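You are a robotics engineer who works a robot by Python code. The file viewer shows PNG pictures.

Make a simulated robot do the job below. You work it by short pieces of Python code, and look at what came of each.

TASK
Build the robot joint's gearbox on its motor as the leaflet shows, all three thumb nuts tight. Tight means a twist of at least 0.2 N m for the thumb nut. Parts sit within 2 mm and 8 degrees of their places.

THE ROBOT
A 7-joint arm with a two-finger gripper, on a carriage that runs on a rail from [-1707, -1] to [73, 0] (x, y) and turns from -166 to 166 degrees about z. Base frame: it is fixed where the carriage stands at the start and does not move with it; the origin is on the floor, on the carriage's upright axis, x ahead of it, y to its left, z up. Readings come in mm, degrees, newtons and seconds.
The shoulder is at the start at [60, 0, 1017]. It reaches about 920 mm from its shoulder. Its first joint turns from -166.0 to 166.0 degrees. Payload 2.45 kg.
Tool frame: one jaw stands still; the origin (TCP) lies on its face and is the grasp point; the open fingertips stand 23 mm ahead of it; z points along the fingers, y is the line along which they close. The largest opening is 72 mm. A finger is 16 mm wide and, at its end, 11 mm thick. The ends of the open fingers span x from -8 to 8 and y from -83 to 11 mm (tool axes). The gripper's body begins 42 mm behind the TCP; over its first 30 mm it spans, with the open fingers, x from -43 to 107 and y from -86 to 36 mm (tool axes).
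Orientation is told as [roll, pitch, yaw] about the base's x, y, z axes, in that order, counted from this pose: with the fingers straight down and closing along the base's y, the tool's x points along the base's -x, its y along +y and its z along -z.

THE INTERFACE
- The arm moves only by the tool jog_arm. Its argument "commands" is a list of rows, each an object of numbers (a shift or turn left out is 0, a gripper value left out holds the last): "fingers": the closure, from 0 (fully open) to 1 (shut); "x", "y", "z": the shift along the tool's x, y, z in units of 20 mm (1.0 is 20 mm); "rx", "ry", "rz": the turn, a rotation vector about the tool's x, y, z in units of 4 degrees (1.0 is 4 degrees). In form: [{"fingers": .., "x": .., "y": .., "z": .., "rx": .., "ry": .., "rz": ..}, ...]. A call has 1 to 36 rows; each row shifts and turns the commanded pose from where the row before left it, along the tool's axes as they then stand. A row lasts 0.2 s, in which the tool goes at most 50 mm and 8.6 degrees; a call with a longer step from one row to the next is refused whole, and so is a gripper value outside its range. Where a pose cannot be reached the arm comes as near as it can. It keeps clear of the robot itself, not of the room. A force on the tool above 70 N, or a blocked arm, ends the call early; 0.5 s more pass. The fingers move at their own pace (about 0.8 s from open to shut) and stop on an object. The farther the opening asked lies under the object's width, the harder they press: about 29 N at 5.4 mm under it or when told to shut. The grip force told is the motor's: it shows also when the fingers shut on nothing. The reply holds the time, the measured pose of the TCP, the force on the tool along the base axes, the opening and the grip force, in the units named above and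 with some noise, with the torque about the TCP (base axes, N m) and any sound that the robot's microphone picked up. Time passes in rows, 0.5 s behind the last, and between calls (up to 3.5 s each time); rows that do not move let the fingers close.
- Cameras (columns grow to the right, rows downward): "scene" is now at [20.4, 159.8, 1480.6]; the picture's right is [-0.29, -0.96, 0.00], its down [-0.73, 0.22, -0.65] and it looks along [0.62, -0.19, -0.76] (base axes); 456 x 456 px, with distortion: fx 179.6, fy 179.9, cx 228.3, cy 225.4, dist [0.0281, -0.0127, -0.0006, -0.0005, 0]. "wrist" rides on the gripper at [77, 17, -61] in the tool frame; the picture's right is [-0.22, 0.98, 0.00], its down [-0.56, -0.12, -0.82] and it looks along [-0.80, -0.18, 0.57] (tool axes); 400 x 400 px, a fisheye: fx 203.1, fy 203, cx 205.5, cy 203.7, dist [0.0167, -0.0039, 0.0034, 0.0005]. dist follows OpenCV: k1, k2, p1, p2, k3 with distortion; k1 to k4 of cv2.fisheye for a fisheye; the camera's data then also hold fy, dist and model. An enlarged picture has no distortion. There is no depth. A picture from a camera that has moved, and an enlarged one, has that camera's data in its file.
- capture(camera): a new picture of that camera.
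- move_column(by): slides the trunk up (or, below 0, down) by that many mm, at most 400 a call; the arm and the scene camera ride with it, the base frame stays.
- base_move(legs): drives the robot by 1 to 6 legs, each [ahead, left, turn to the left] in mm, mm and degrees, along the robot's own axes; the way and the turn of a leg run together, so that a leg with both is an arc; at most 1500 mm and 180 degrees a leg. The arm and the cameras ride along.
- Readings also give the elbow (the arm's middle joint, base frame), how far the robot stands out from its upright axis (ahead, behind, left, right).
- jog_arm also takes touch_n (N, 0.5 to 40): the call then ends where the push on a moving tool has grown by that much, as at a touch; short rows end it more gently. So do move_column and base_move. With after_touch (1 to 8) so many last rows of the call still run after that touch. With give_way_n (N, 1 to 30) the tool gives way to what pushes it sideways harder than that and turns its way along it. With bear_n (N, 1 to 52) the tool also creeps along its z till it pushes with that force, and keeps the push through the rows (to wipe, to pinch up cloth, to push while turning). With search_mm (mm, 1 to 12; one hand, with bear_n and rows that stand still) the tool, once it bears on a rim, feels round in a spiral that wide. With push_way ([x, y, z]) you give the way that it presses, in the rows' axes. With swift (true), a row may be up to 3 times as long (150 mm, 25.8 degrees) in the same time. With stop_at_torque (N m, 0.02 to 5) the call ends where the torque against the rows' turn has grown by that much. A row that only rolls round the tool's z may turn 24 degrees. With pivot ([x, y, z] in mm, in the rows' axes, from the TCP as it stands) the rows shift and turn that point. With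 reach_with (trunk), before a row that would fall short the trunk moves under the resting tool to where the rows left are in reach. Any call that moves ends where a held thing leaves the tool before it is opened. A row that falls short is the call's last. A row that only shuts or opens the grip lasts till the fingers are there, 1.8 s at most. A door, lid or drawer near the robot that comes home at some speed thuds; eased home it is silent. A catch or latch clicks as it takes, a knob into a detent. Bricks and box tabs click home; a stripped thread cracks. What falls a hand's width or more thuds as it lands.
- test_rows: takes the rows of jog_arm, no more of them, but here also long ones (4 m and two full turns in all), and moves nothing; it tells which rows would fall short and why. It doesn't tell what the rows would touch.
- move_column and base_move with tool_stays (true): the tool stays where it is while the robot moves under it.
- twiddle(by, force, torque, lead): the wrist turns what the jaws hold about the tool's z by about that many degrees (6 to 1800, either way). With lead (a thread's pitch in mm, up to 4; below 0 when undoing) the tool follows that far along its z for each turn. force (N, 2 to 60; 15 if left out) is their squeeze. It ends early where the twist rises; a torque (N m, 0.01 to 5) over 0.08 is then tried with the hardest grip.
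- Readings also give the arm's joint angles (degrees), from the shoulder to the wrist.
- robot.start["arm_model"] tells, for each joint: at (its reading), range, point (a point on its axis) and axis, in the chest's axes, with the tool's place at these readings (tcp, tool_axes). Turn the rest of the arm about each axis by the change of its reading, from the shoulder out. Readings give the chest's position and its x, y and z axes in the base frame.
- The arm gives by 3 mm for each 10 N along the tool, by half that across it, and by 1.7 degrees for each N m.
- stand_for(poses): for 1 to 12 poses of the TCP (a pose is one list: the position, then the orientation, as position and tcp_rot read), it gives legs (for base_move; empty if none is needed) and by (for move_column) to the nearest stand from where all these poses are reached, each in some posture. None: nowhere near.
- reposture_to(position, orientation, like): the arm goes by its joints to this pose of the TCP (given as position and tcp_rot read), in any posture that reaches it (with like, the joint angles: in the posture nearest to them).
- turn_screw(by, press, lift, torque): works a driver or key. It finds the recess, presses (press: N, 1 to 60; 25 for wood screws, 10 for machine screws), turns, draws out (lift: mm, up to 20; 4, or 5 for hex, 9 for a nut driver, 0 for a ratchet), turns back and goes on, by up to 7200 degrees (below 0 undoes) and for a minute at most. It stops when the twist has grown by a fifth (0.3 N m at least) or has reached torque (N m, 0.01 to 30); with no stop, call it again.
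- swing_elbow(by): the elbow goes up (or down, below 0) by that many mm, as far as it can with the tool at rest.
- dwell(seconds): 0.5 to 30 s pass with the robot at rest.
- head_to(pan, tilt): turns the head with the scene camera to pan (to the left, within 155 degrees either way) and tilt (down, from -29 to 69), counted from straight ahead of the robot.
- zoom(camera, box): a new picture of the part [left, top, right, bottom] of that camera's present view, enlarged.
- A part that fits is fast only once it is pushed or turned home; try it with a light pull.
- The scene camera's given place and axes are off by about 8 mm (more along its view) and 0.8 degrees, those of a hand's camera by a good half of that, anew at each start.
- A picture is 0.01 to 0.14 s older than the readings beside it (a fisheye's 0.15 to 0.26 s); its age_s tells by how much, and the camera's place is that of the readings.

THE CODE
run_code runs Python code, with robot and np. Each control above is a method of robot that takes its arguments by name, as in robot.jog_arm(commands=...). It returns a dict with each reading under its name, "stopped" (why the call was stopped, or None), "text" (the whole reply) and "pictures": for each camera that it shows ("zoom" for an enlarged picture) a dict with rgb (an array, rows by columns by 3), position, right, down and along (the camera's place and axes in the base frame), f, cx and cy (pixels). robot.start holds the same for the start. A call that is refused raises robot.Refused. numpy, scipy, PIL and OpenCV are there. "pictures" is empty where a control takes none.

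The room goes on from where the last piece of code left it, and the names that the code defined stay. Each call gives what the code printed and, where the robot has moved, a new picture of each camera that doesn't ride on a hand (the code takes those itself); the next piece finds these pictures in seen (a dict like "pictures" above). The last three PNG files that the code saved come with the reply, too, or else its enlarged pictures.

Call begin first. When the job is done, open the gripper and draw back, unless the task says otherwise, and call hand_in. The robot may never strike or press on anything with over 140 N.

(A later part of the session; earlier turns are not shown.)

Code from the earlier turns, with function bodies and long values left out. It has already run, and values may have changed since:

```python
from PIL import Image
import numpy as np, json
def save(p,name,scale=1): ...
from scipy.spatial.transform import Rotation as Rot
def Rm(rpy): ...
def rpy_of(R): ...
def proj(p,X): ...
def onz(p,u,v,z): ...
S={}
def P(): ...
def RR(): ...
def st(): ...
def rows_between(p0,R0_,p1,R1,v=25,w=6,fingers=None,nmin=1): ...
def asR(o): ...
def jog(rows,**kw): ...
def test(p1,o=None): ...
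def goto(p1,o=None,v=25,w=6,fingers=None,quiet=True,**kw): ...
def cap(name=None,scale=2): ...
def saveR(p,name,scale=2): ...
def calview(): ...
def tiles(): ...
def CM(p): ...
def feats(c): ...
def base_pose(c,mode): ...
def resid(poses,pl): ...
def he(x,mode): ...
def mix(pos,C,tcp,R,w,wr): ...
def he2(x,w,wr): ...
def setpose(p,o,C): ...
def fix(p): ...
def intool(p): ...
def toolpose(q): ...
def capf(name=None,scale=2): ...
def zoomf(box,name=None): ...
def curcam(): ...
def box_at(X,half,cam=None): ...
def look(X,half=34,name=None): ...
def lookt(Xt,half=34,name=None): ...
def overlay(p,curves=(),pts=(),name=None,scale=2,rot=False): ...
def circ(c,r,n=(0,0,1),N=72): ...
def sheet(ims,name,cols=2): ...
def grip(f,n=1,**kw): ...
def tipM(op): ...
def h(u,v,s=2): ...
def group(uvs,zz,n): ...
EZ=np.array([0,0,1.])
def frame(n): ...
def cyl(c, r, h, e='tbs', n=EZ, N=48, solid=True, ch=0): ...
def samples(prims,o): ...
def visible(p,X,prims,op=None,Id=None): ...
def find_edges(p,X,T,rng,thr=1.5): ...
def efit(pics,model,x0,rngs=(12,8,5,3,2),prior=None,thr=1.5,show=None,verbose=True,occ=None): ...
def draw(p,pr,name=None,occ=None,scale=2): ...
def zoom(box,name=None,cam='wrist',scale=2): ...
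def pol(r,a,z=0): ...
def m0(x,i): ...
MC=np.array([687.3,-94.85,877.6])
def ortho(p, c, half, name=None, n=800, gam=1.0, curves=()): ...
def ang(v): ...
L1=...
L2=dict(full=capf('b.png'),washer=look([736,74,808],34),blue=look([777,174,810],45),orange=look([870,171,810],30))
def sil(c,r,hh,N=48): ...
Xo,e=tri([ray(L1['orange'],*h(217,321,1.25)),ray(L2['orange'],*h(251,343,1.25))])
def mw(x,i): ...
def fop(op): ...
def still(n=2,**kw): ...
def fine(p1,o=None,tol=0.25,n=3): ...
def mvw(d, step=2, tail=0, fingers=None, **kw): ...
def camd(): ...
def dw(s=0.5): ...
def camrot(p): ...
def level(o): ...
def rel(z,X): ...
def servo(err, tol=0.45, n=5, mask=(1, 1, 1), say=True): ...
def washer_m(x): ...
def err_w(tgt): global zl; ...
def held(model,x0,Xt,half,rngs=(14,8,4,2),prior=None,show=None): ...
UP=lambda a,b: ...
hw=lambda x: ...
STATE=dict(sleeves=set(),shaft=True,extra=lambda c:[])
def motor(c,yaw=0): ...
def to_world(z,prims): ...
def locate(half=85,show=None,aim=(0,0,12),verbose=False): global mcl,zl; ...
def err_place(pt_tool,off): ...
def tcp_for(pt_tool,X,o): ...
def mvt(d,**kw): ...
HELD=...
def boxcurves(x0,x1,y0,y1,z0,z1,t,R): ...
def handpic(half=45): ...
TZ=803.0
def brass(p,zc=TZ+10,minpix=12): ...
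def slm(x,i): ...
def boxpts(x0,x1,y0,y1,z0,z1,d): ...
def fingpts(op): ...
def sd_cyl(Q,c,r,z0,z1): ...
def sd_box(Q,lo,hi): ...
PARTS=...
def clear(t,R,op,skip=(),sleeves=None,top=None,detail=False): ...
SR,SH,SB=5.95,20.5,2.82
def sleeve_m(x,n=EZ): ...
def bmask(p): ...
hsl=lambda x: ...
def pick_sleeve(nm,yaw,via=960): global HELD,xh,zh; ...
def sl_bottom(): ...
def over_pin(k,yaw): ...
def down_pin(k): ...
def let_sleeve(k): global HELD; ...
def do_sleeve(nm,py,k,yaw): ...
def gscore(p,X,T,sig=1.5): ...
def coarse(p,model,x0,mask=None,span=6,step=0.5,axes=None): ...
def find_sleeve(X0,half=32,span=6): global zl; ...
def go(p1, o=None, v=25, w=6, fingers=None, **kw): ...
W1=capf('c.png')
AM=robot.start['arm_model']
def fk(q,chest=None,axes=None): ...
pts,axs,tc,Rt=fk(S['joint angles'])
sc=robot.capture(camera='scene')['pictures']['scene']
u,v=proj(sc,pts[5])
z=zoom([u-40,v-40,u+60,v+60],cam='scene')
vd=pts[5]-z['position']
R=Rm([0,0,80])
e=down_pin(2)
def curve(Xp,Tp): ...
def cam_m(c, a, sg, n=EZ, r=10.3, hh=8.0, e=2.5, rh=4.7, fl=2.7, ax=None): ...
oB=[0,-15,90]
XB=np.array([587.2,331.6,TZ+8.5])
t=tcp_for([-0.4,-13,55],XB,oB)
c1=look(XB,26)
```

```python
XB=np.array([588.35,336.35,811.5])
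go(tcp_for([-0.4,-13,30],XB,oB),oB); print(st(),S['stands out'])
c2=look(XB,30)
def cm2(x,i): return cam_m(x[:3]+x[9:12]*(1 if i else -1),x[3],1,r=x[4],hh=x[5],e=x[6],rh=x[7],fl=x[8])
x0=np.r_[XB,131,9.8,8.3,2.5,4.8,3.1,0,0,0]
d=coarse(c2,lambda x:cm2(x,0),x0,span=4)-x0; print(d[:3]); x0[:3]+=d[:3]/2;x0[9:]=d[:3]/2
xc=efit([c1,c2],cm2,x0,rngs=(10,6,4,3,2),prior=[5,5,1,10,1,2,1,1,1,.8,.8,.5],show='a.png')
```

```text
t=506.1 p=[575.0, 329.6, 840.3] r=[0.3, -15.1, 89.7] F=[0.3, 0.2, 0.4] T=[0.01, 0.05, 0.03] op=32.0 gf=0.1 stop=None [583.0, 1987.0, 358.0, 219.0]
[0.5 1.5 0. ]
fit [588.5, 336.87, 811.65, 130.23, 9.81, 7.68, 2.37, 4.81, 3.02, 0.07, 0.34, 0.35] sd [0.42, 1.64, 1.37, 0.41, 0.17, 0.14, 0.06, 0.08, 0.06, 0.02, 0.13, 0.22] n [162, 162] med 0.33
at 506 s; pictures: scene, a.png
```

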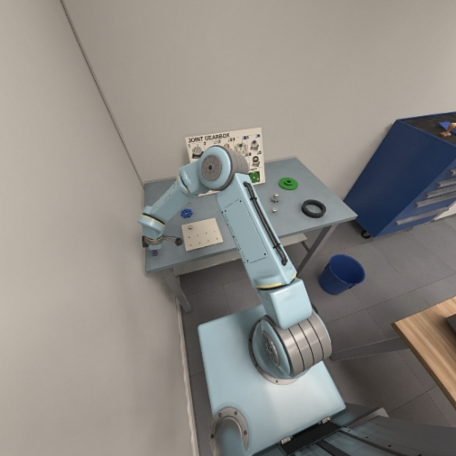

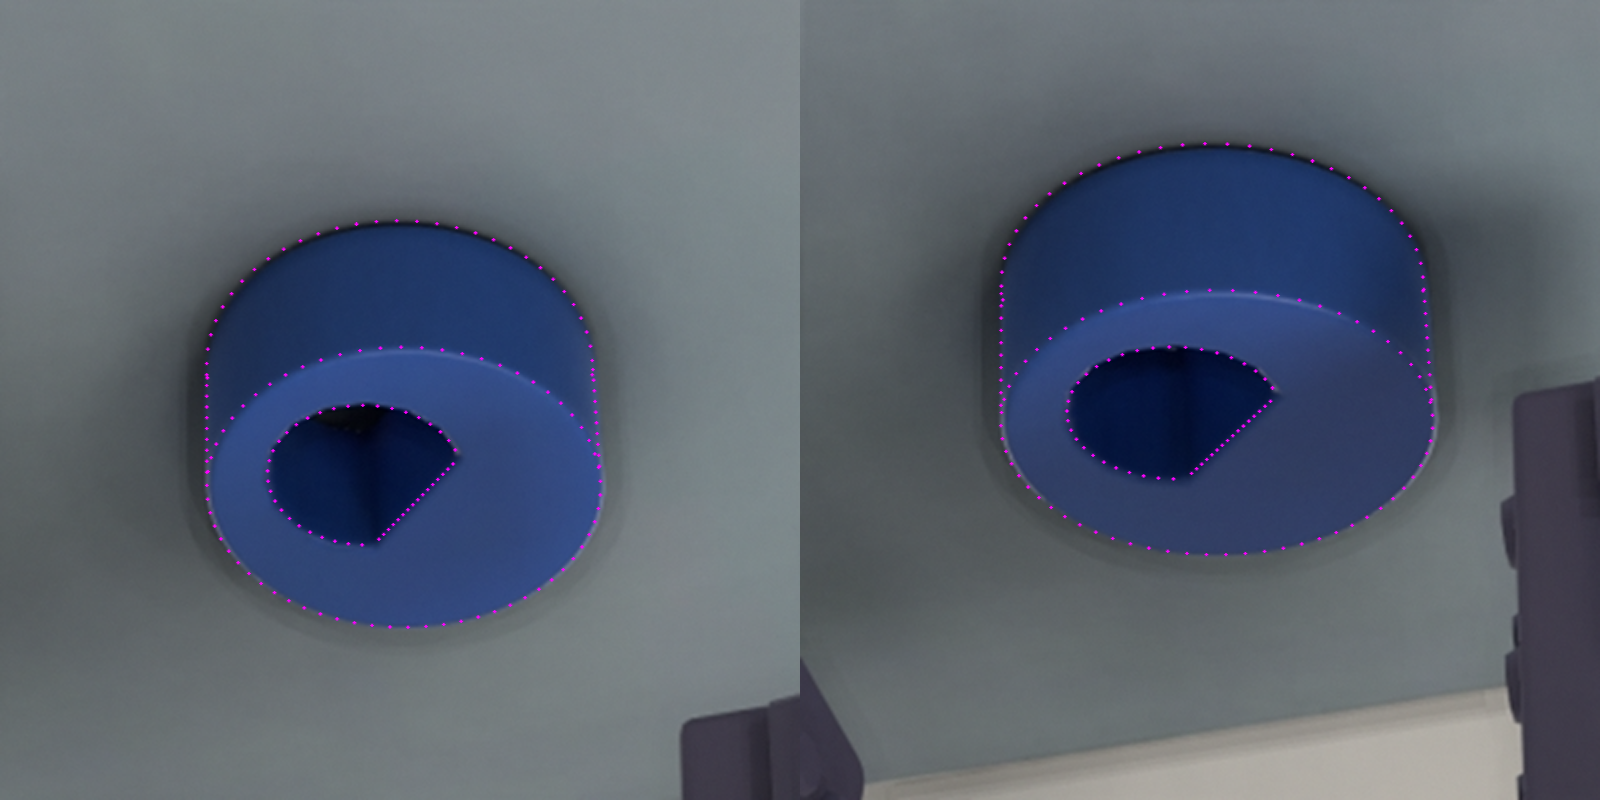

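```python
CK=dict(r=10.0,hh=7.85,e=2.45,rh=4.9,fl=3.08)
def find_cam(X0,a0,sg,half=30,span=3):
    global zl
    zl=look(np.array(X0)-[0,0,3],half);m=lambda x:cam_m(x[:3],x[3],sg,**CK)
    x0=coarse(zl,m,np.r_[X0,a0],span=span)
    return efit([zl],m,x0,rngs=(8,5,3,2),prior=[5,5,2,10],verbose=False)
def err_cam(X0,a0,sg,pt,up):
    def g():
        global xcl
        xcl=find_cam(X0,a0,sg);t,R=toolpose(zl);return xcl[:3]+[0,0,up]-(t+R@np.array(pt))
    return g
XB=xc[:3].copy()
servo(err_cam(XB,130,1,[-0.4,-11.3,18],4),tol=0.6,n=3); print(xcl)
r=mvw([0,0,-12],step=1,touch_n=3); print(r['stopped']); dw(); print(st(),S['stands out'])
e=err_cam(XB,130,1,[-0.4,-10.3,18],-4)(); print(e)
```

```text
err [ 2.59  4.52 -9.07]
  err [-0.52  0.07 -0.05]
[588.06 338.88 810.11 130.33]
stopped in row 9: the force on the tool changed by as much as was asked; the commanded pose now lies on the row's line, as far along as the tool got
t=510.3 p=[576.0, 334.5, 824.1] r=[0.2, -15.1, 89.7] F=[0.3, -0.7, 0.6] T=[-0.01, 0.01, -0.02] op=32.5 gf=0.0 stop=None [586.0, 1987.0, 363.0, 218.0]
[ 0.93  0.01 -1.53]
at 510 s; pictures: scene, 919_zoom.png, 922_zoom.png, 925_zoom.png
```

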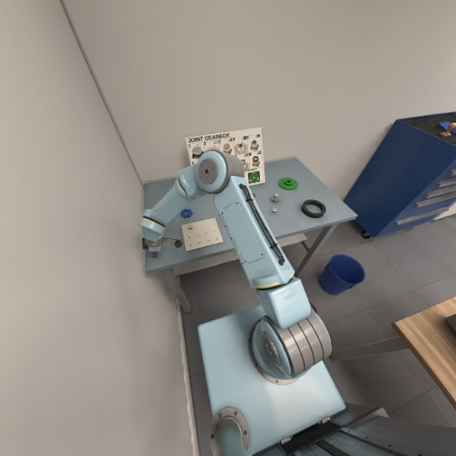

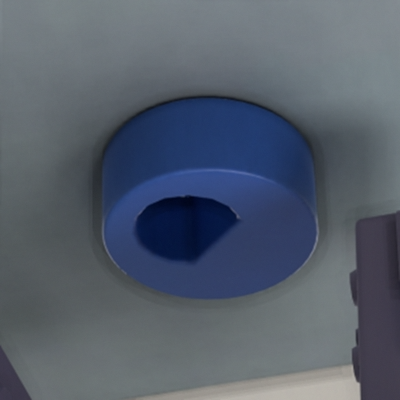

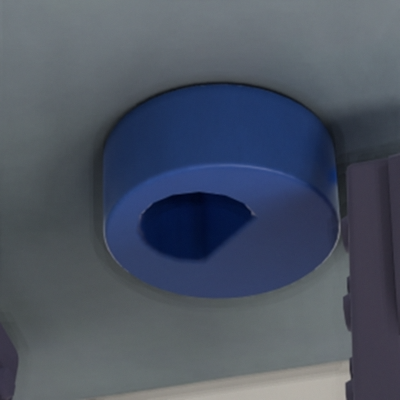

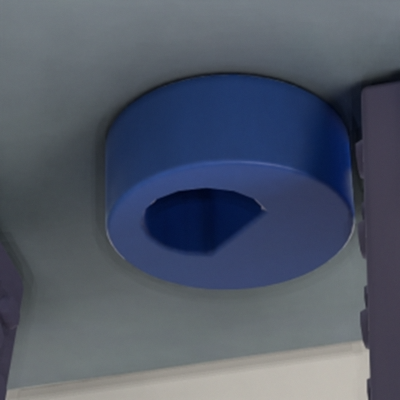

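```python
def nopic(): Image.new('RGB',(8,8)).save('a.png')
mvw([0.8,0,0.6]); dw(); xcl=find_cam(XB,130,1); ct=rel(zl,xcl[:3]); tl,Rl=toolpose(zl); nt=Rl.T@EZ
grip(1,2); print(st()); mvw([0,-8,30],step=5); dw()
def held_cam(ct,nt,a0,sg,show='a.png'):
    global zh
    a_,b_=np.degrees(np.arctan(nt[0]/-nt[2])),np.degrees(np.arctan(nt[1]/-nt[2]))
    m=lambda x:cam_m(x[:3],x[3],sg,n=UP(x[4],x[5]),**CK)
    zh=intool(lookt(ct+[0,0,2],32))
    best=max(np.arange(-180,180,3),key=lambda a:gscore(zh,*samples(m(np.r_[ct,a,a_,b_])[1:],zh['position'])[:2],2.5)) if a0 is None else a0
    x=efit([zh],m,np.r_[ct,best,a_,b_],rngs=(14,10,6,4,2,2),prior=[3,2,3,20,4,4],show=show)
    A,B,N=frame(UP(x[4],x[5]));u=np.cos(np.radians(x[3]))*A+np.sin(np.radians(x[3]))*B
    return x,u,N
ct[1]=-S['opening']/2+0.5
xh,uh,nh=held_cam(ct,nt,None,1); print(ct,nt,uh,nh,ang(RR()@uh))
PARTS.pop('bcam')
tt=tcp_for(xh[:3],[785,70,TZ+8],oB); print(tt,clear(tt,Rm(oB),30),test(tt,oB))
```

```text
t=512.4 p=[578.4, 332.6, 824.5] r=[0.3, -15.1, 89.7] F=[0.1, -0.2, 0.1] T=[0.03, 0.04, 0.02] op=18.9 gf=28.8 stop=None
fit [-2.01, -9.22, 15.93, 35.75, -15.81, 0.55] sd [0.11, 0.05, 0.13, 1.37, 0.14, 0.26] n [105] med 0.3
[-1.29 -8.95 15.62] [-0.26  0.   -0.97] [-0.78  0.58  0.23] [-0.27  0.01 -0.96] 125.53522231887688
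[775.78  63.93 825.86] {'f': (63.4, 'bdisc'), 'b': (1.7, 'plate')} every row is in reach
at 515 s; pictures: scene, a.png
```

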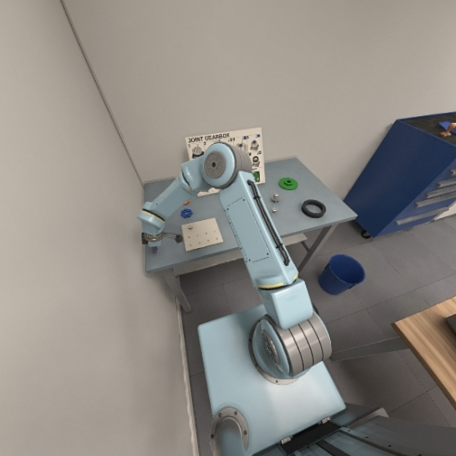

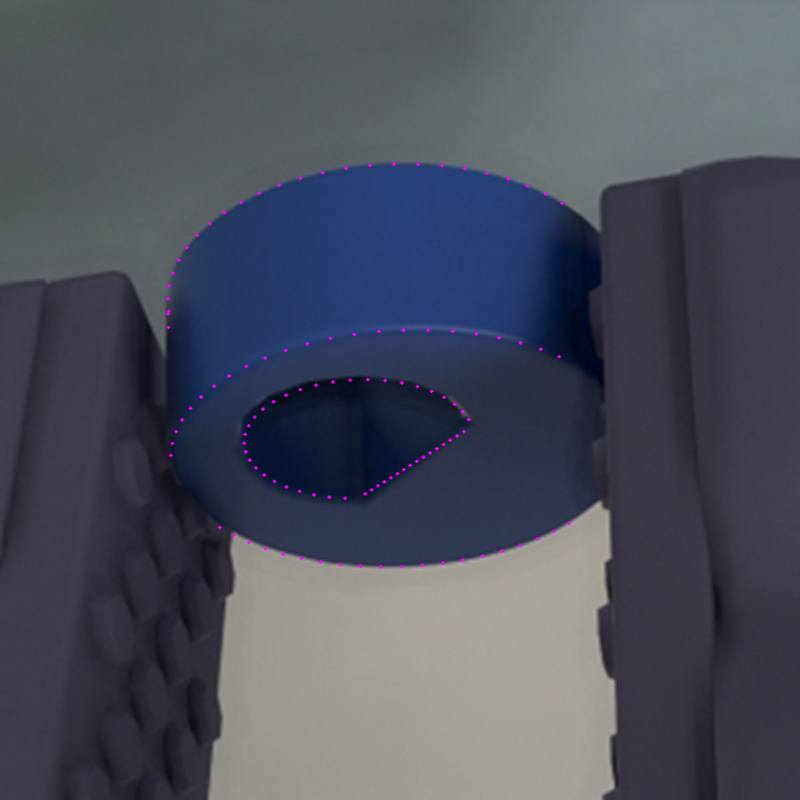

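```python
PARTS['tray1']=([670,85],50,16);PARTS['tray2']=([670,170],50,16)
for X in([780,100],[800,95],[770,110]):
    for phi in(60,75,90):
        o=[0,-15,phi];tt=tcp_for(xh[:3],X+[TZ+8],o);R2=Rm([0,0,phi-144]);t2=tcp_for([0,-11,13],X+[TZ+8],R2)
        print(X,phi,clear(tt,Rm(o),26),clear(t2,R2,30))
nopic()
```

```text
[780, 100] 60 {'f': (27.7, 'bdisc'), 'b': (24.1, 'tray1')} {'f': (26.5, 'tray1'), 'b': (47.0, 'tray1')}
[780, 100] 75 {'f': (31.1, 'tray1'), 'b': (20.1, 'plate')} {'f': (24.5, 'bdisc'), 'b': (47.0, 'tray1')}
[780, 100] 90 {'f': (32.7, 'bdisc'), 'b': (18.2, 'plate')} {'f': (19.1, 'bdisc'), 'b': (47.0, 'tray1')}
[800, 95] 60 {'f': (27.8, 'bdisc'), 'b': (28.5, 'plate')} {'f': (38.9, 'bdisc'), 'b': (47.2, 'tray1')}
[800, 95] 75 {'f': (32.6, 'bdisc'), 'b': (21.4, 'plate')} {'f': (35.4, 'bdisc'), 'b': (47.0, 'tray1')}
[800, 95] 90 {'f': (37.3, 'bdisc'), 'b': (28.2, 'plate')} {'f': (29.4, 'bdisc'), 'b': (47.3, 'tray1')}
[770, 110] 60 {'f': (23.6, 'bdisc'), 'b': (20.6, 'tray1')} {'f': (18.0, 'tray1'), 'b': (47.0, 'tray1')}
[770, 110] 75 {'f': (22.8, 'tray1'), 'b': (27.0, 'plate')} {'f': (13.5, 'bdisc'), 'b': (47.0, 'tray1')}
[770, 110] 90 {'f': (22.3, 'bdisc'), 'b': (21.2, 'plate')} {'f': (9.0, 'bdisc'), 'b': (46.6, 'peg')}
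at 515 s; pictures: a.png
```

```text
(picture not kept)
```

```python
def go_to_table(pt,X,o,via=965):
    tt=tcp_for(pt,X,o)
    go([tt[0],tt[1],via],o); go(tt+[0,0,8],o); level(o)
    r=mvw([0,0,-14],step=1,touch_n=3); dw(); print('down',bool(r['stopped']),st())
def release(op,up=40,side=1.5):
    grip(fop(op),2); mvt([0,side,0]); mvw([0,0,up],step=5); dw()
go([590,250,965],oB)
o=[0,-15,75]; X=np.array([790,95,TZ+8.])
go_to_table(xh[:3],X,o); a1=ang(RR()@uh); release(28,50)
psi=a1+180-360; o=[0,0,psi]; print(a1,psi)
go(P()+[0,20,60],[0,0,0]); go(tcp_for([-0.4,-11.5,40],X,o),o,fingers=fop(28)); level(o)
xcl=find_cam(X,a1,1,32,6); print(xcl); draw(zl,cam_m(xcl[:3],xcl[3],1,**CK),'a.png',scale=1.5)
```

```text
down True t=532.2 p=[779.9, 92.3, 823.6] r=[0.4, -15.4, 74.8] F=[0.5, -0.5, 0.8] T=[-0.02, -0.04, -0.01] op=18.9 gf=28.6 stop=None
110.66056253310029 -69.33943746689971
[790.64  92.5  809.34 110.85]
at 548 s; pictures: scene, a.png
```

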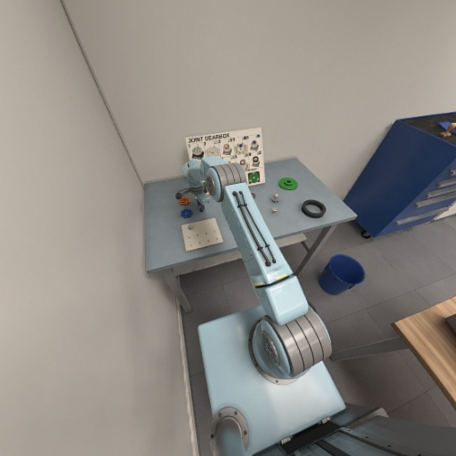

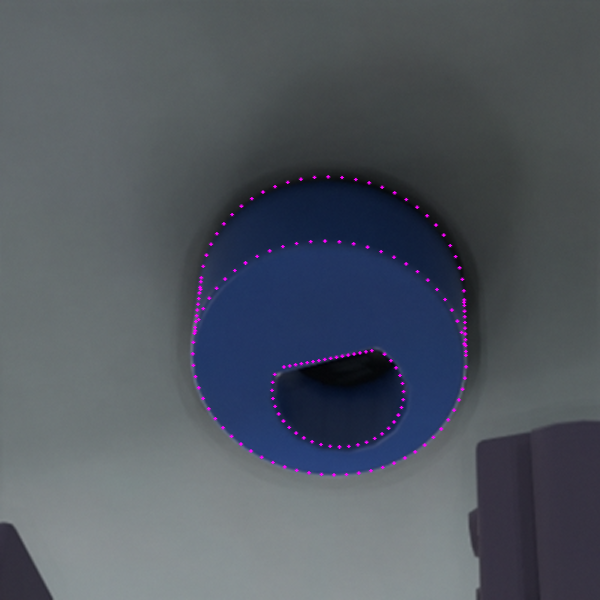

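```python
def pick_cam(X,a,sg,o,lift=1.3):
    global xh,uh,nh,HELD,hole_b
    go(tcp_for([-0.4,-11.3,24],X,o),o); level(o)
    servo(err_cam(X,a,sg,[-0.4,-11.3,24],0),tol=0.6,n=3)
    r=mvw([0,0,-15],step=1,touch_n=3); dw(); print(bool(r['stopped']),st())
    e=err_cam(X,a,sg,[-0.4,-10.2,12],0)(); print(e); mvw([np.clip(e[0],-2,2),np.clip(e[1],-2,2),lift]); dw()
    x=find_cam(X,a,sg);ct=rel(zl,x[:3]);grip(1,2);print(st());mvw([0,0,25],step=5);dw()
    ct[1]=-S['opening']/2+0.4
    xh,uh,nh=held_cam(ct,np.array([0,0,-1.]),None,sg); print(ct,uh,nh)
    hole_b=xh[:3]-sg*CK['e']*uh-nh*CK['hh']; HELD=[cyl(xh[:3],10,8,'',n=nh)]
pick_cam(xcl[:3].copy(),xcl[3],1,o)
def yaw_for(u,a): return (a-ang(Rm([0,0,0])@u)+180)%360-180
yw=yaw_for(uh,-89.7); R=Rm([0,0,yw]); print(yw,hole_b,clear(tcp_for(hole_b,MC+[0,0,4],R),R,23.5,skip=('plate','shaft')))
```

```text
err [ 1.47 -0.68 -0.18]
  err [-0.08  0.47  0.24]
True t=556.9 p=[802.3, 96.6, 822.7] r=[-0.2, 0.0, -69.6] F=[0.5, -0.1, 0.9] T=[0.06, 0.01, -0.01] op=28.0 gf=0.1 stop=None
[-1.1   0.53 -0.99]
t=558.6 p=[801.8, 97.7, 825.5] r=[0.2, 0.5, -69.7] F=[-0.6, -0.2, 0.7] T=[0.01, -0.01, 0.0] op=18.3 gf=29.7 stop=None
fit [-2.07, -9.25, 14.71, 10.45, -0.73, 0.32] sd [0.11, 0.04, 0.13, 1.12, 0.21, 0.31] n [80] med 0.18
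[-1.37 -8.75 15.35] [-0.98  0.18  0.01] [-0.01  0.01 -1.  ]
-100.15170542875406 [ 0.44 -9.74 22.53] {'f': (3.1, 'sleeve4'), 'b': (23.9, 'stud0')}
at 560 s; pictures: scene, a.png
```

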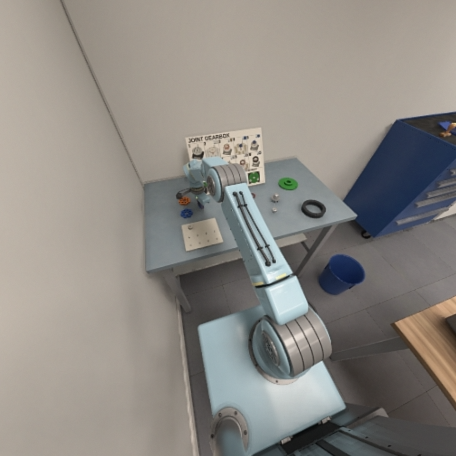

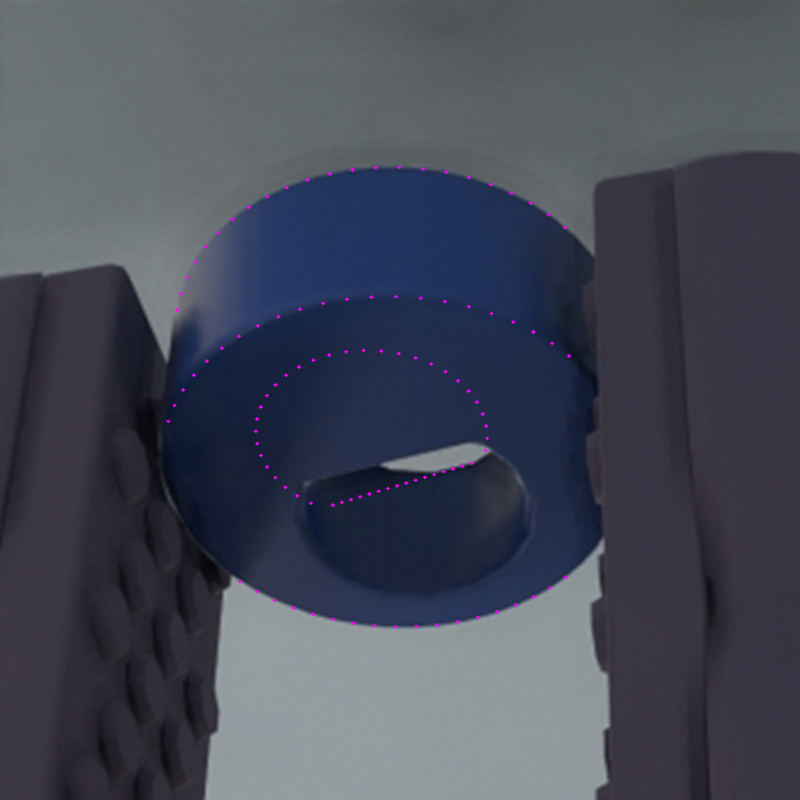

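```python
xh,uh,nh=held_cam(xh[:3].copy(),np.array([0,0,-1.]),186,1); print(uh,nh)
hole_b=xh[:3]-CK['e']*uh-nh*CK['hh']; HELD=[cyl(xh[:3],10,8,'',n=nh)]
yw=yaw_for(uh,-89.7); R=Rm([0,0,yw]); print(yw,hole_b,clear(tcp_for(hole_b,MC+[0,0,4],R),R,23.5,skip=('plate','shaft')))
```

```text
fit [-2.22, -9.29, 14.93, 187.51, 0.26, 0.09] sd [0.13, 0.05, 0.16, 0.96, 0.32, 0.38] n [92] med 0.26
[ 0.99 -0.13  0.  ] [ 0.  0. -1.]
82.79374153064128 [-4.69 -8.98 22.76] {'f': (2.6, 'sleeve0'), 'b': (22.8, 'stud0')}
at 560 s; pictures: a.png
```

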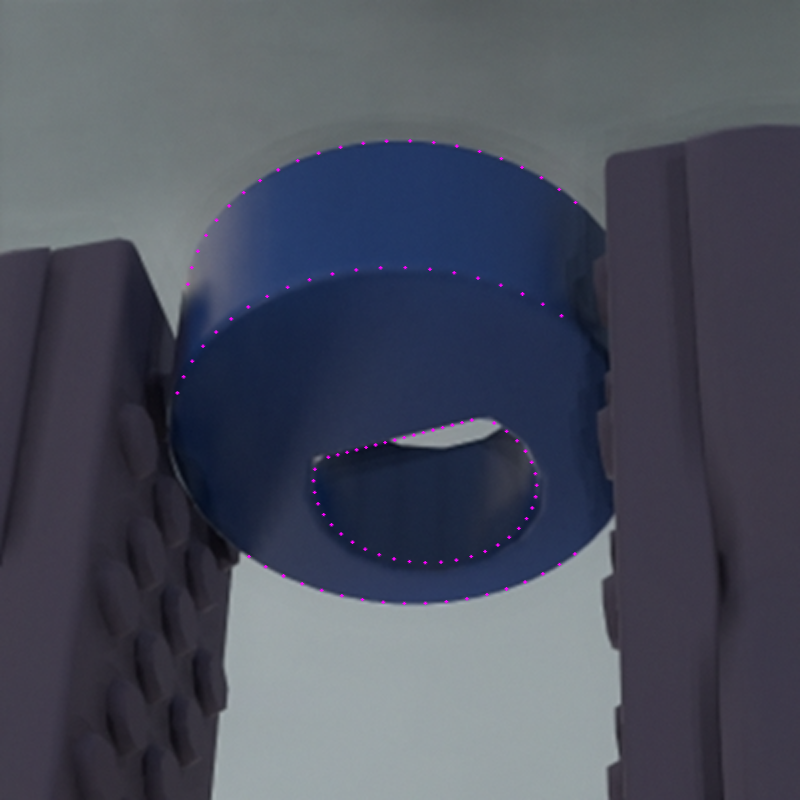

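```python
def motor(c,yaw=0):
    pr=[cyl(c,57.55,8,'t',N=160)]
    for k in range(8):
        pr.append(cyl(c+pol(36,45*k+yaw,SH),SR,SH,STATE.get('se','t'),N=16))
        pr.append(cyl(c+pol(36,45*k+yaw,22.6),2.5,2.2,''))
    for k in range(3):
        q=cyl(c+pol(51.5,120*k+yaw,44),2.9,44,'sb',N=16);q['m']=16;pr.append(q)
    if STATE['shaft']: pr.append(cyl(c+[0,0,26.4],4.6,26.4,''))
    return pr+STATE['extra'](c)
o=[0,0,yw]
go([790,95,975]); go([740,0,975],[0,0,0]); go(tcp_for(hole_b,MC+[0,0,66],o),o); go(tcp_for(hole_b,MC+[0,0,38],o),o); level(o)
servo(err_place(hole_b,[0,0,36]),tol=0.6,n=2); draw(zl,motor(mcl),'a.png',occ=to_world(zl,HELD))
d0=mcl-MC; z=look(MC+[0,0,28],26)
Dsh=lambda c,a,zz,r=4.5,f=2.7:np.array([c+[0,0,zz]+pol(r,a+t) for t in np.r_[np.linspace(np.degrees(np.arccos(f/r)),360-np.degrees(np.arccos(f/r)),30),np.degrees(np.arccos(f/r))]])
overlay(z,[Dsh(mcl,-89.7,4),Dsh(mcl,-89.7,24.9)],name='b.png')
```

```text
err [ 1.16  0.76 -0.77]
  err [-0.12  0.08  0.3 ]
at 575 s; pictures: scene, a.png, b.png
```

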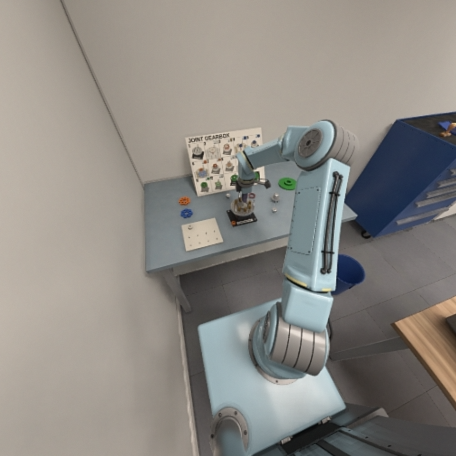

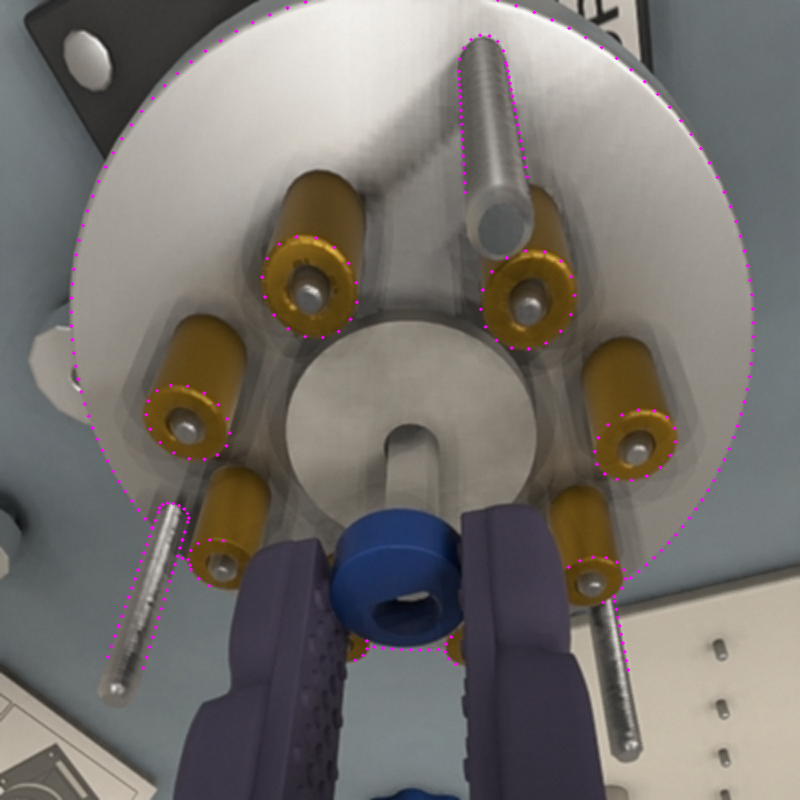

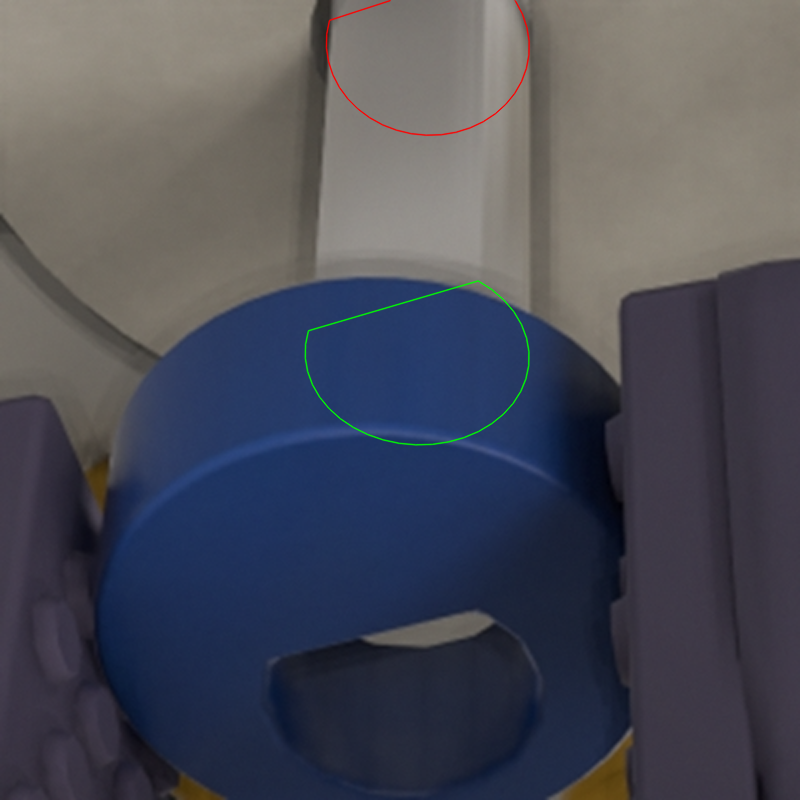

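```python
mvw([0,0,-7.5],step=2,touch_n=4); dw()
servo(err_place(hole_b,[0,0,28.5]),tol=0.4,n=4)
r=mvw([0,0,-28],step=1,touch_n=5); dw(); e=err_place(hole_b,[0,0,4])(); print(bool(r['stopped']),e,st())
z=look(MC+[0,0,14],45,'a.png')
```

```text
err [ 0.38 -0.18 -0.71]
  err [ 0.4  -0.19  0.36]
  err [-0.62  0.12  0.33]
  err [-0.58  0.11  0.31]
  err [ 0.38 -0.24 -0.71]
True [ -0.29   0.43 -21.15] t=582.9 p=[678.0, -98.4, 925.8] r=[-0.1, 0.2, 82.6] F=[0.4, -0.4, -0.6] T=[-0.01, -0.02, -0.02] op=18.3 gf=28.7 stop=None
at 583 s; pictures: scene, a.png
```

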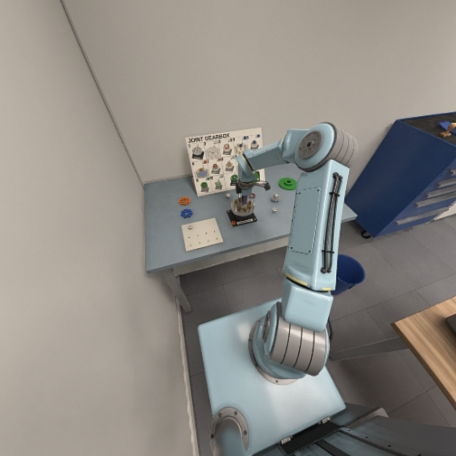

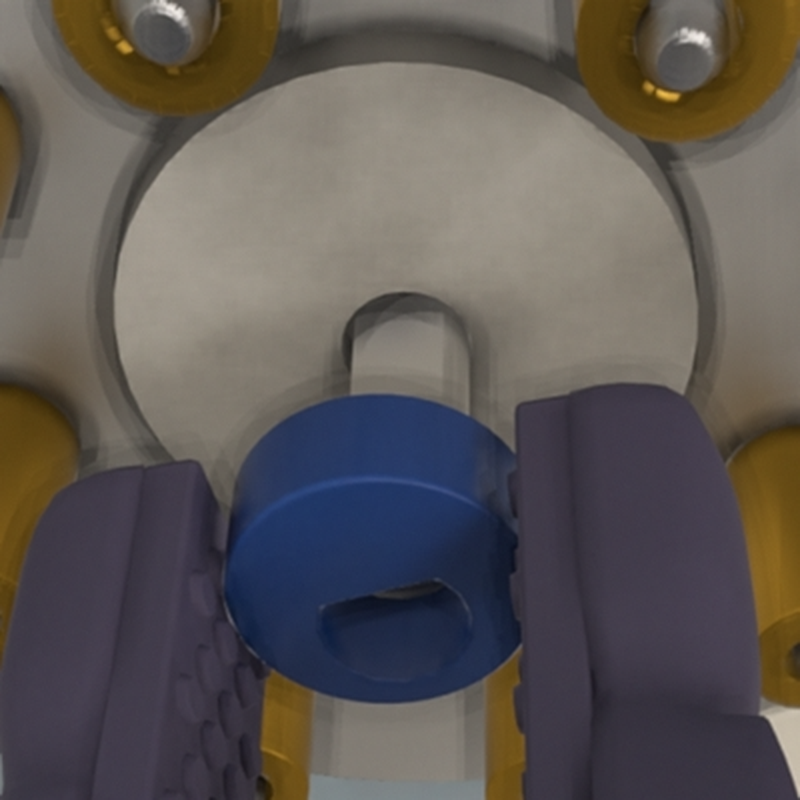

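```python
xh,uh,nh=held_cam(xh[:3].copy(),np.array([0,0,-1.]),186,1,show=None); hole_b=xh[:3]-CK['e']*uh-nh*CK['hh']; print(hole_b,ang(RR()@uh))
e=err_place(hole_b,[0,0,4])(); print(e)
mvw([e[0],e[1],0]); dw(); e=err_place(hole_b,[0,0,4])(); print(e,st())
r=mvw([0,0,-25],step=1,touch_n=7); dw(); e=err_place(hole_b,[0,0,4])(); print(bool(r['stopped']),e,st())
z=look(MC+[0,0,14],45,'a.png')
```

```text
fit [-1.82, -9.18, 14.37, 189.94, -0.98, -0.1] sd [0.1, 0.04, 0.12, 0.83, 0.17, 0.27] n [92] med 0.2
[-4.1  -8.74 22.26] -87.4548462184307
[  0.03   0.97 -21.65]
[  0.72  -0.32 -21.6 ] t=584.0 p=[677.4, -97.6, 925.1] r=[-0.1, 0.2, 82.6] F=[0.0, 0.2, 0.4] T=[0.0, 0.0, 0.0] op=18.3 gf=29.1 stop=None
True [  0.56  -0.43 -21.45] t=586.0 p=[677.5, -97.5, 925.0] r=[-0.1, 0.2, 82.6] F=[1.1, 0.5, 0.4] T=[0.04, -0.01, 0.03] op=18.3 gf=28.9 stop=None
at 586 s; pictures: scene, a.png
```

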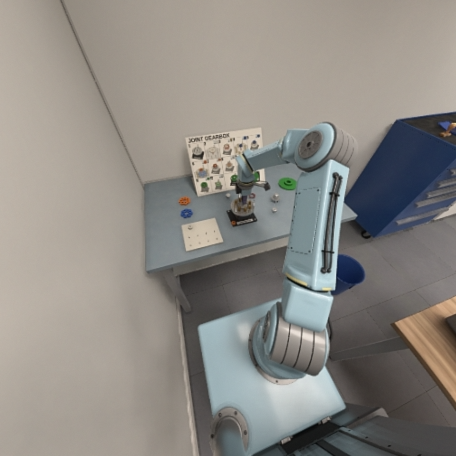

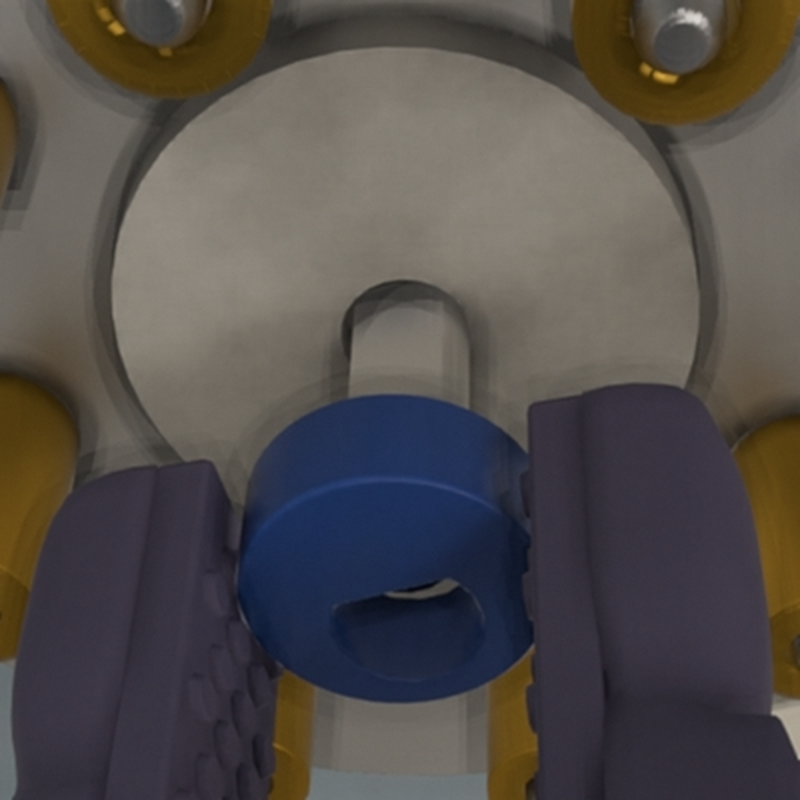

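```python
r=jog([dict(x=0)]*10,bear_n=6,search_mm=2); print(r['text'][:700]); dw()
e=err_place(hole_b,[0,0,4])(); print(e,st())
z=look(MC+[0,0,14],45,'a.png')
```

```text
t: 606.2
position: [680.4, -96.5, 902.2]
tcp_rot: [0.0, 0.8, 83.8]
wrist_force: [0.0, -0.5, 7.2]
mean force: [0.49, 0.76, 4.62]
torque: [0.0, -0.09, 0.0]
opening: 18.3
finger_force: 29.0
joint angles: [32.0, 48.3, 35.7, 92.9, -51.3, 59.1, -81.7]
elbow: [416.1, -154.7, 1265.7]
joints allow a turn about the tool's z of: [360.0, -100.0]
the tool went since the first touch: [0.6, 0.4, -0.3]
trunk travel left (down, up): [-503.0, 87.0]
robot x, y, heading: [71.3, -1.1, 0.2]
stands out: [689.0, 1987.0, 225.0, 227.0]
chest position: [69.1, -1.5, 1019.9]
chest axes: [[1.0, -0.0002, 0.0004], [0.0002, 1.0, 0.0001], [-0.0004, -0.0001, 1.0]]
head pan, tilt: [-17.2, 49.7]
[-0.72 -1.19  1.76] t=606.8 p=[680.4, -96.5, 902.2] r=[0.1, 0.8, 83.8] F=[-0.4, -0.4, 5.6] T=[0.01, -0.11, 0.01] op=18.3 gf=29.6 stop=None
at 607 s; pictures: scene, a.png
```

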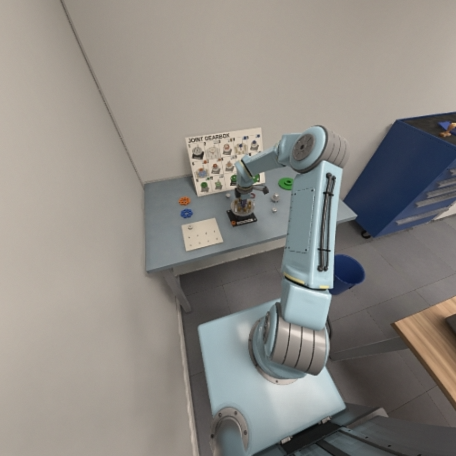

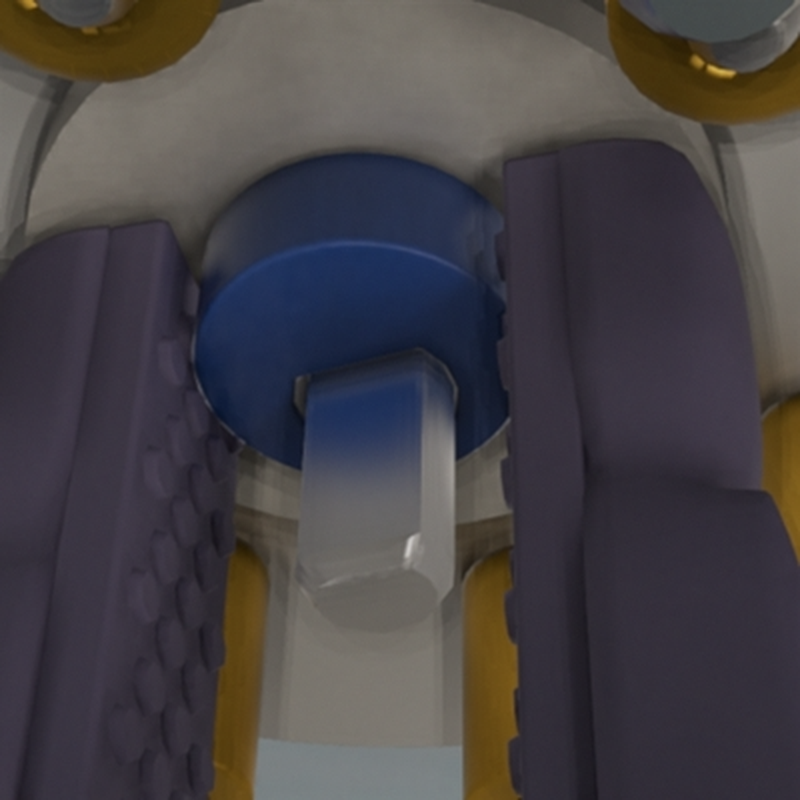

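```python
mvw([0,0,1.5]); dw(); print(st())
grip(fop(23),2); mvt([0,1.0,0]); r=mvw([0,0,55],step=4); dw(); HELD=[]
locate(verbose=True); m=lambda x:cam_m(x[:3],x[3],1,**CK)
z=look(MC+[0,0,10],36); x=efit([z],m,np.r_[mcl+[0,-2.45,11.9],-90],rngs=(10,6,3,2),prior=[2,2,2,10],occ=[q for q in motor(mcl) if q['r']<20],show='a.png'); print(x[:3]-mcl)
```

```text
t=607.7 p=[680.5, -96.7, 902.3] r=[0.3, 0.7, 84.8] F=[-0.2, -0.2, 5.4] T=[0.0, -0.07, 0.02] op=18.3 gf=29.1 stop=None
fit [688.17, -95.35, 878.11, 0.02] sd [0.03, 0.04, 0.11, 0.05] n [334] med 0.27
fit [688.78, -96.45, 887.46, -82.18] sd [0.05, 0.12, 0.25, 1.41] n [111] med 0.39
[ 0.61 -1.1   9.35]
at 613 s; pictures: scene, a.png
```

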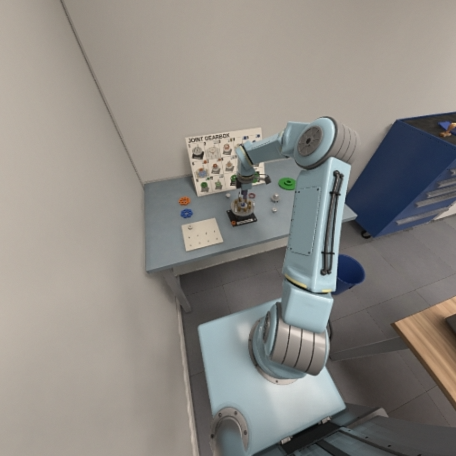

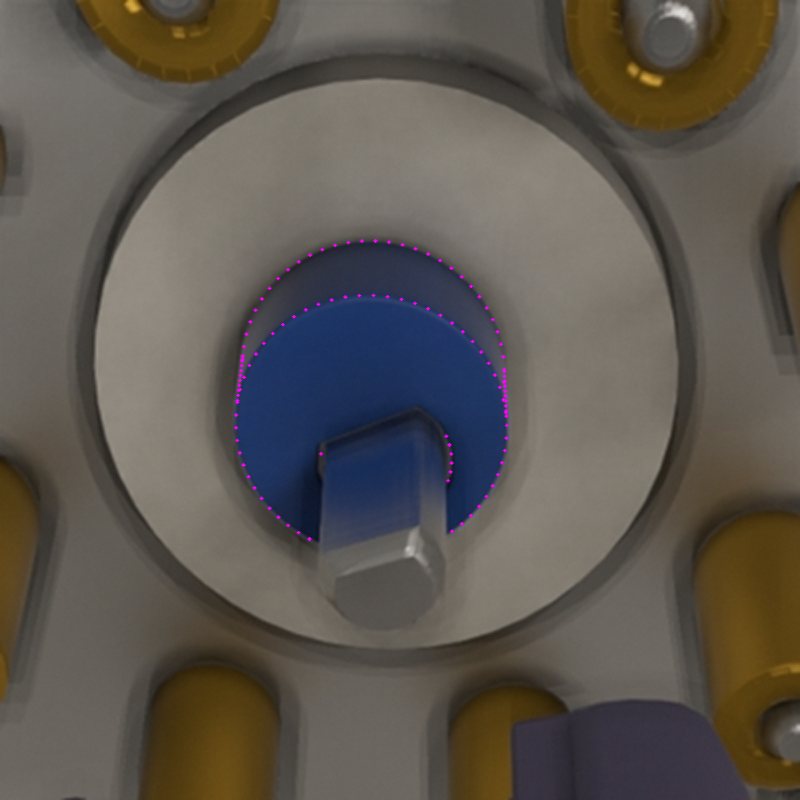

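```python
x=efit([z],lambda x:cam_m(np.r_[x[:2],mcl[2]+11.75],x[2],1,r=x[3],hh=7.75,e=2.45,rh=4.81,fl=3.02),np.r_[mcl[:2]+[0,-2.45],-85,9.8],rngs=(8,5,3,2),prior=[2,2,10,1],occ=[q for q in motor(mcl) if q['r']<20]); print(x[:2]-mcl[:2])
for a,b,zz in[((340,575),(410,555),26.2),((328,450),(415,418),11.8)]:
    A=onz(z,*h(*a),mcl[2]+zz)-mcl;B=onz(z,*h(*b),mcl[2]+zz)-mcl;d=(B-A)/np.linalg.norm(B-A);n=np.array([d[1],-d[0],0]);n*=np.sign(n@A);print(ang(n),n@A)
CK=dict(r=9.82,hh=7.75,e=2.45,rh=4.81,fl=3.02)
def cyc(e,clr,N=140):
    t=np.linspace(0,2*np.pi,N,endpoint=False)
    def f(t):
        c=np.stack([36*np.cos(t)-e*np.cos(8*t),36*np.sin(t)-e*np.sin(8*t)],1);d=np.stack([-36*np.sin(t)+8*e*np.sin(8*t),36*np.cos(t)-8*e*np.cos(8*t)],1)
        d/=np.linalg.norm(d,axis=1)[:,None];return c-(6+clr)*np.c_[d[:,1],-d[:,0]],d
    return f(t)
def disc_m(c,a,hole_off,n=EZ,e=2.45,clr=0.4,rc=10.5,Rh=18.7,rh=5.5,s=1.0):
    # a: direction of a valley
    A,B,N=frame(n);u=np.cos(np.radians(a))*A+np.sin(np.radians(a))*B;v=np.cross(N,u);Q,T=cyc(e,clr);c=np.array(c)
    pr=[curve(c+s*(Q[:,:1]*u+Q[:,1:]*v),T[:,:1]*u+T[:,1:]*v),cyl(c,rc*s,0,'h',n=n,N=40)]
    for k in range(7):
        b=np.radians(hole_off+k*360/7);pr.append(cyl(c+s*Rh*(np.cos(b)*u+np.sin(b)*v),rh*s,0,'h',n=n,N=20))
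    return pr
def dm(x,i): return disc_m(x[:3]+x[10:13]*(1 if i else -1),x[3],x[4],e=x[5],clr=x[6],rc=x[7],Rh=x[8],rh=x[9])
xb=efit([L1['blue'],L2['blue']],dm,[790.2,171.8,809.5,178.5,0,2.45,.4,10.5,18.7,5.5,0,0,0],rngs=(12,8,5,3,2,2),prior=[5,5,2,10,5,1,1,1,1,1,.6,.6,.4],show='a.png')
ortho(L2['orange'],Xo,40,'b.png',n=600)
```

```text
fit [688.29, -97.72, -82.08, 9.8] sd [0.02, 0.03, 1.21, 0.02] n [116] med 0.34
[ 0.12 -2.37]
-89.86981862995913 1.0186392169231515
-86.55117214919343 2.2886216932151986
fit [788.56, 172.31, 810.36, 178.04, 0.06, 2.43, 0.82, 10.34, 18.45, 5.32, 0.32, -0.11, 0.86] sd [0.83, 0.15, 1.51, 0.1, 0.12, 0.04, 0.23, 0.1, 0.16, 0.05, 0.28, 0.3, 0.12] n [320, 319] med 0.2
at 613 s; pictures: a.png, b.png
```

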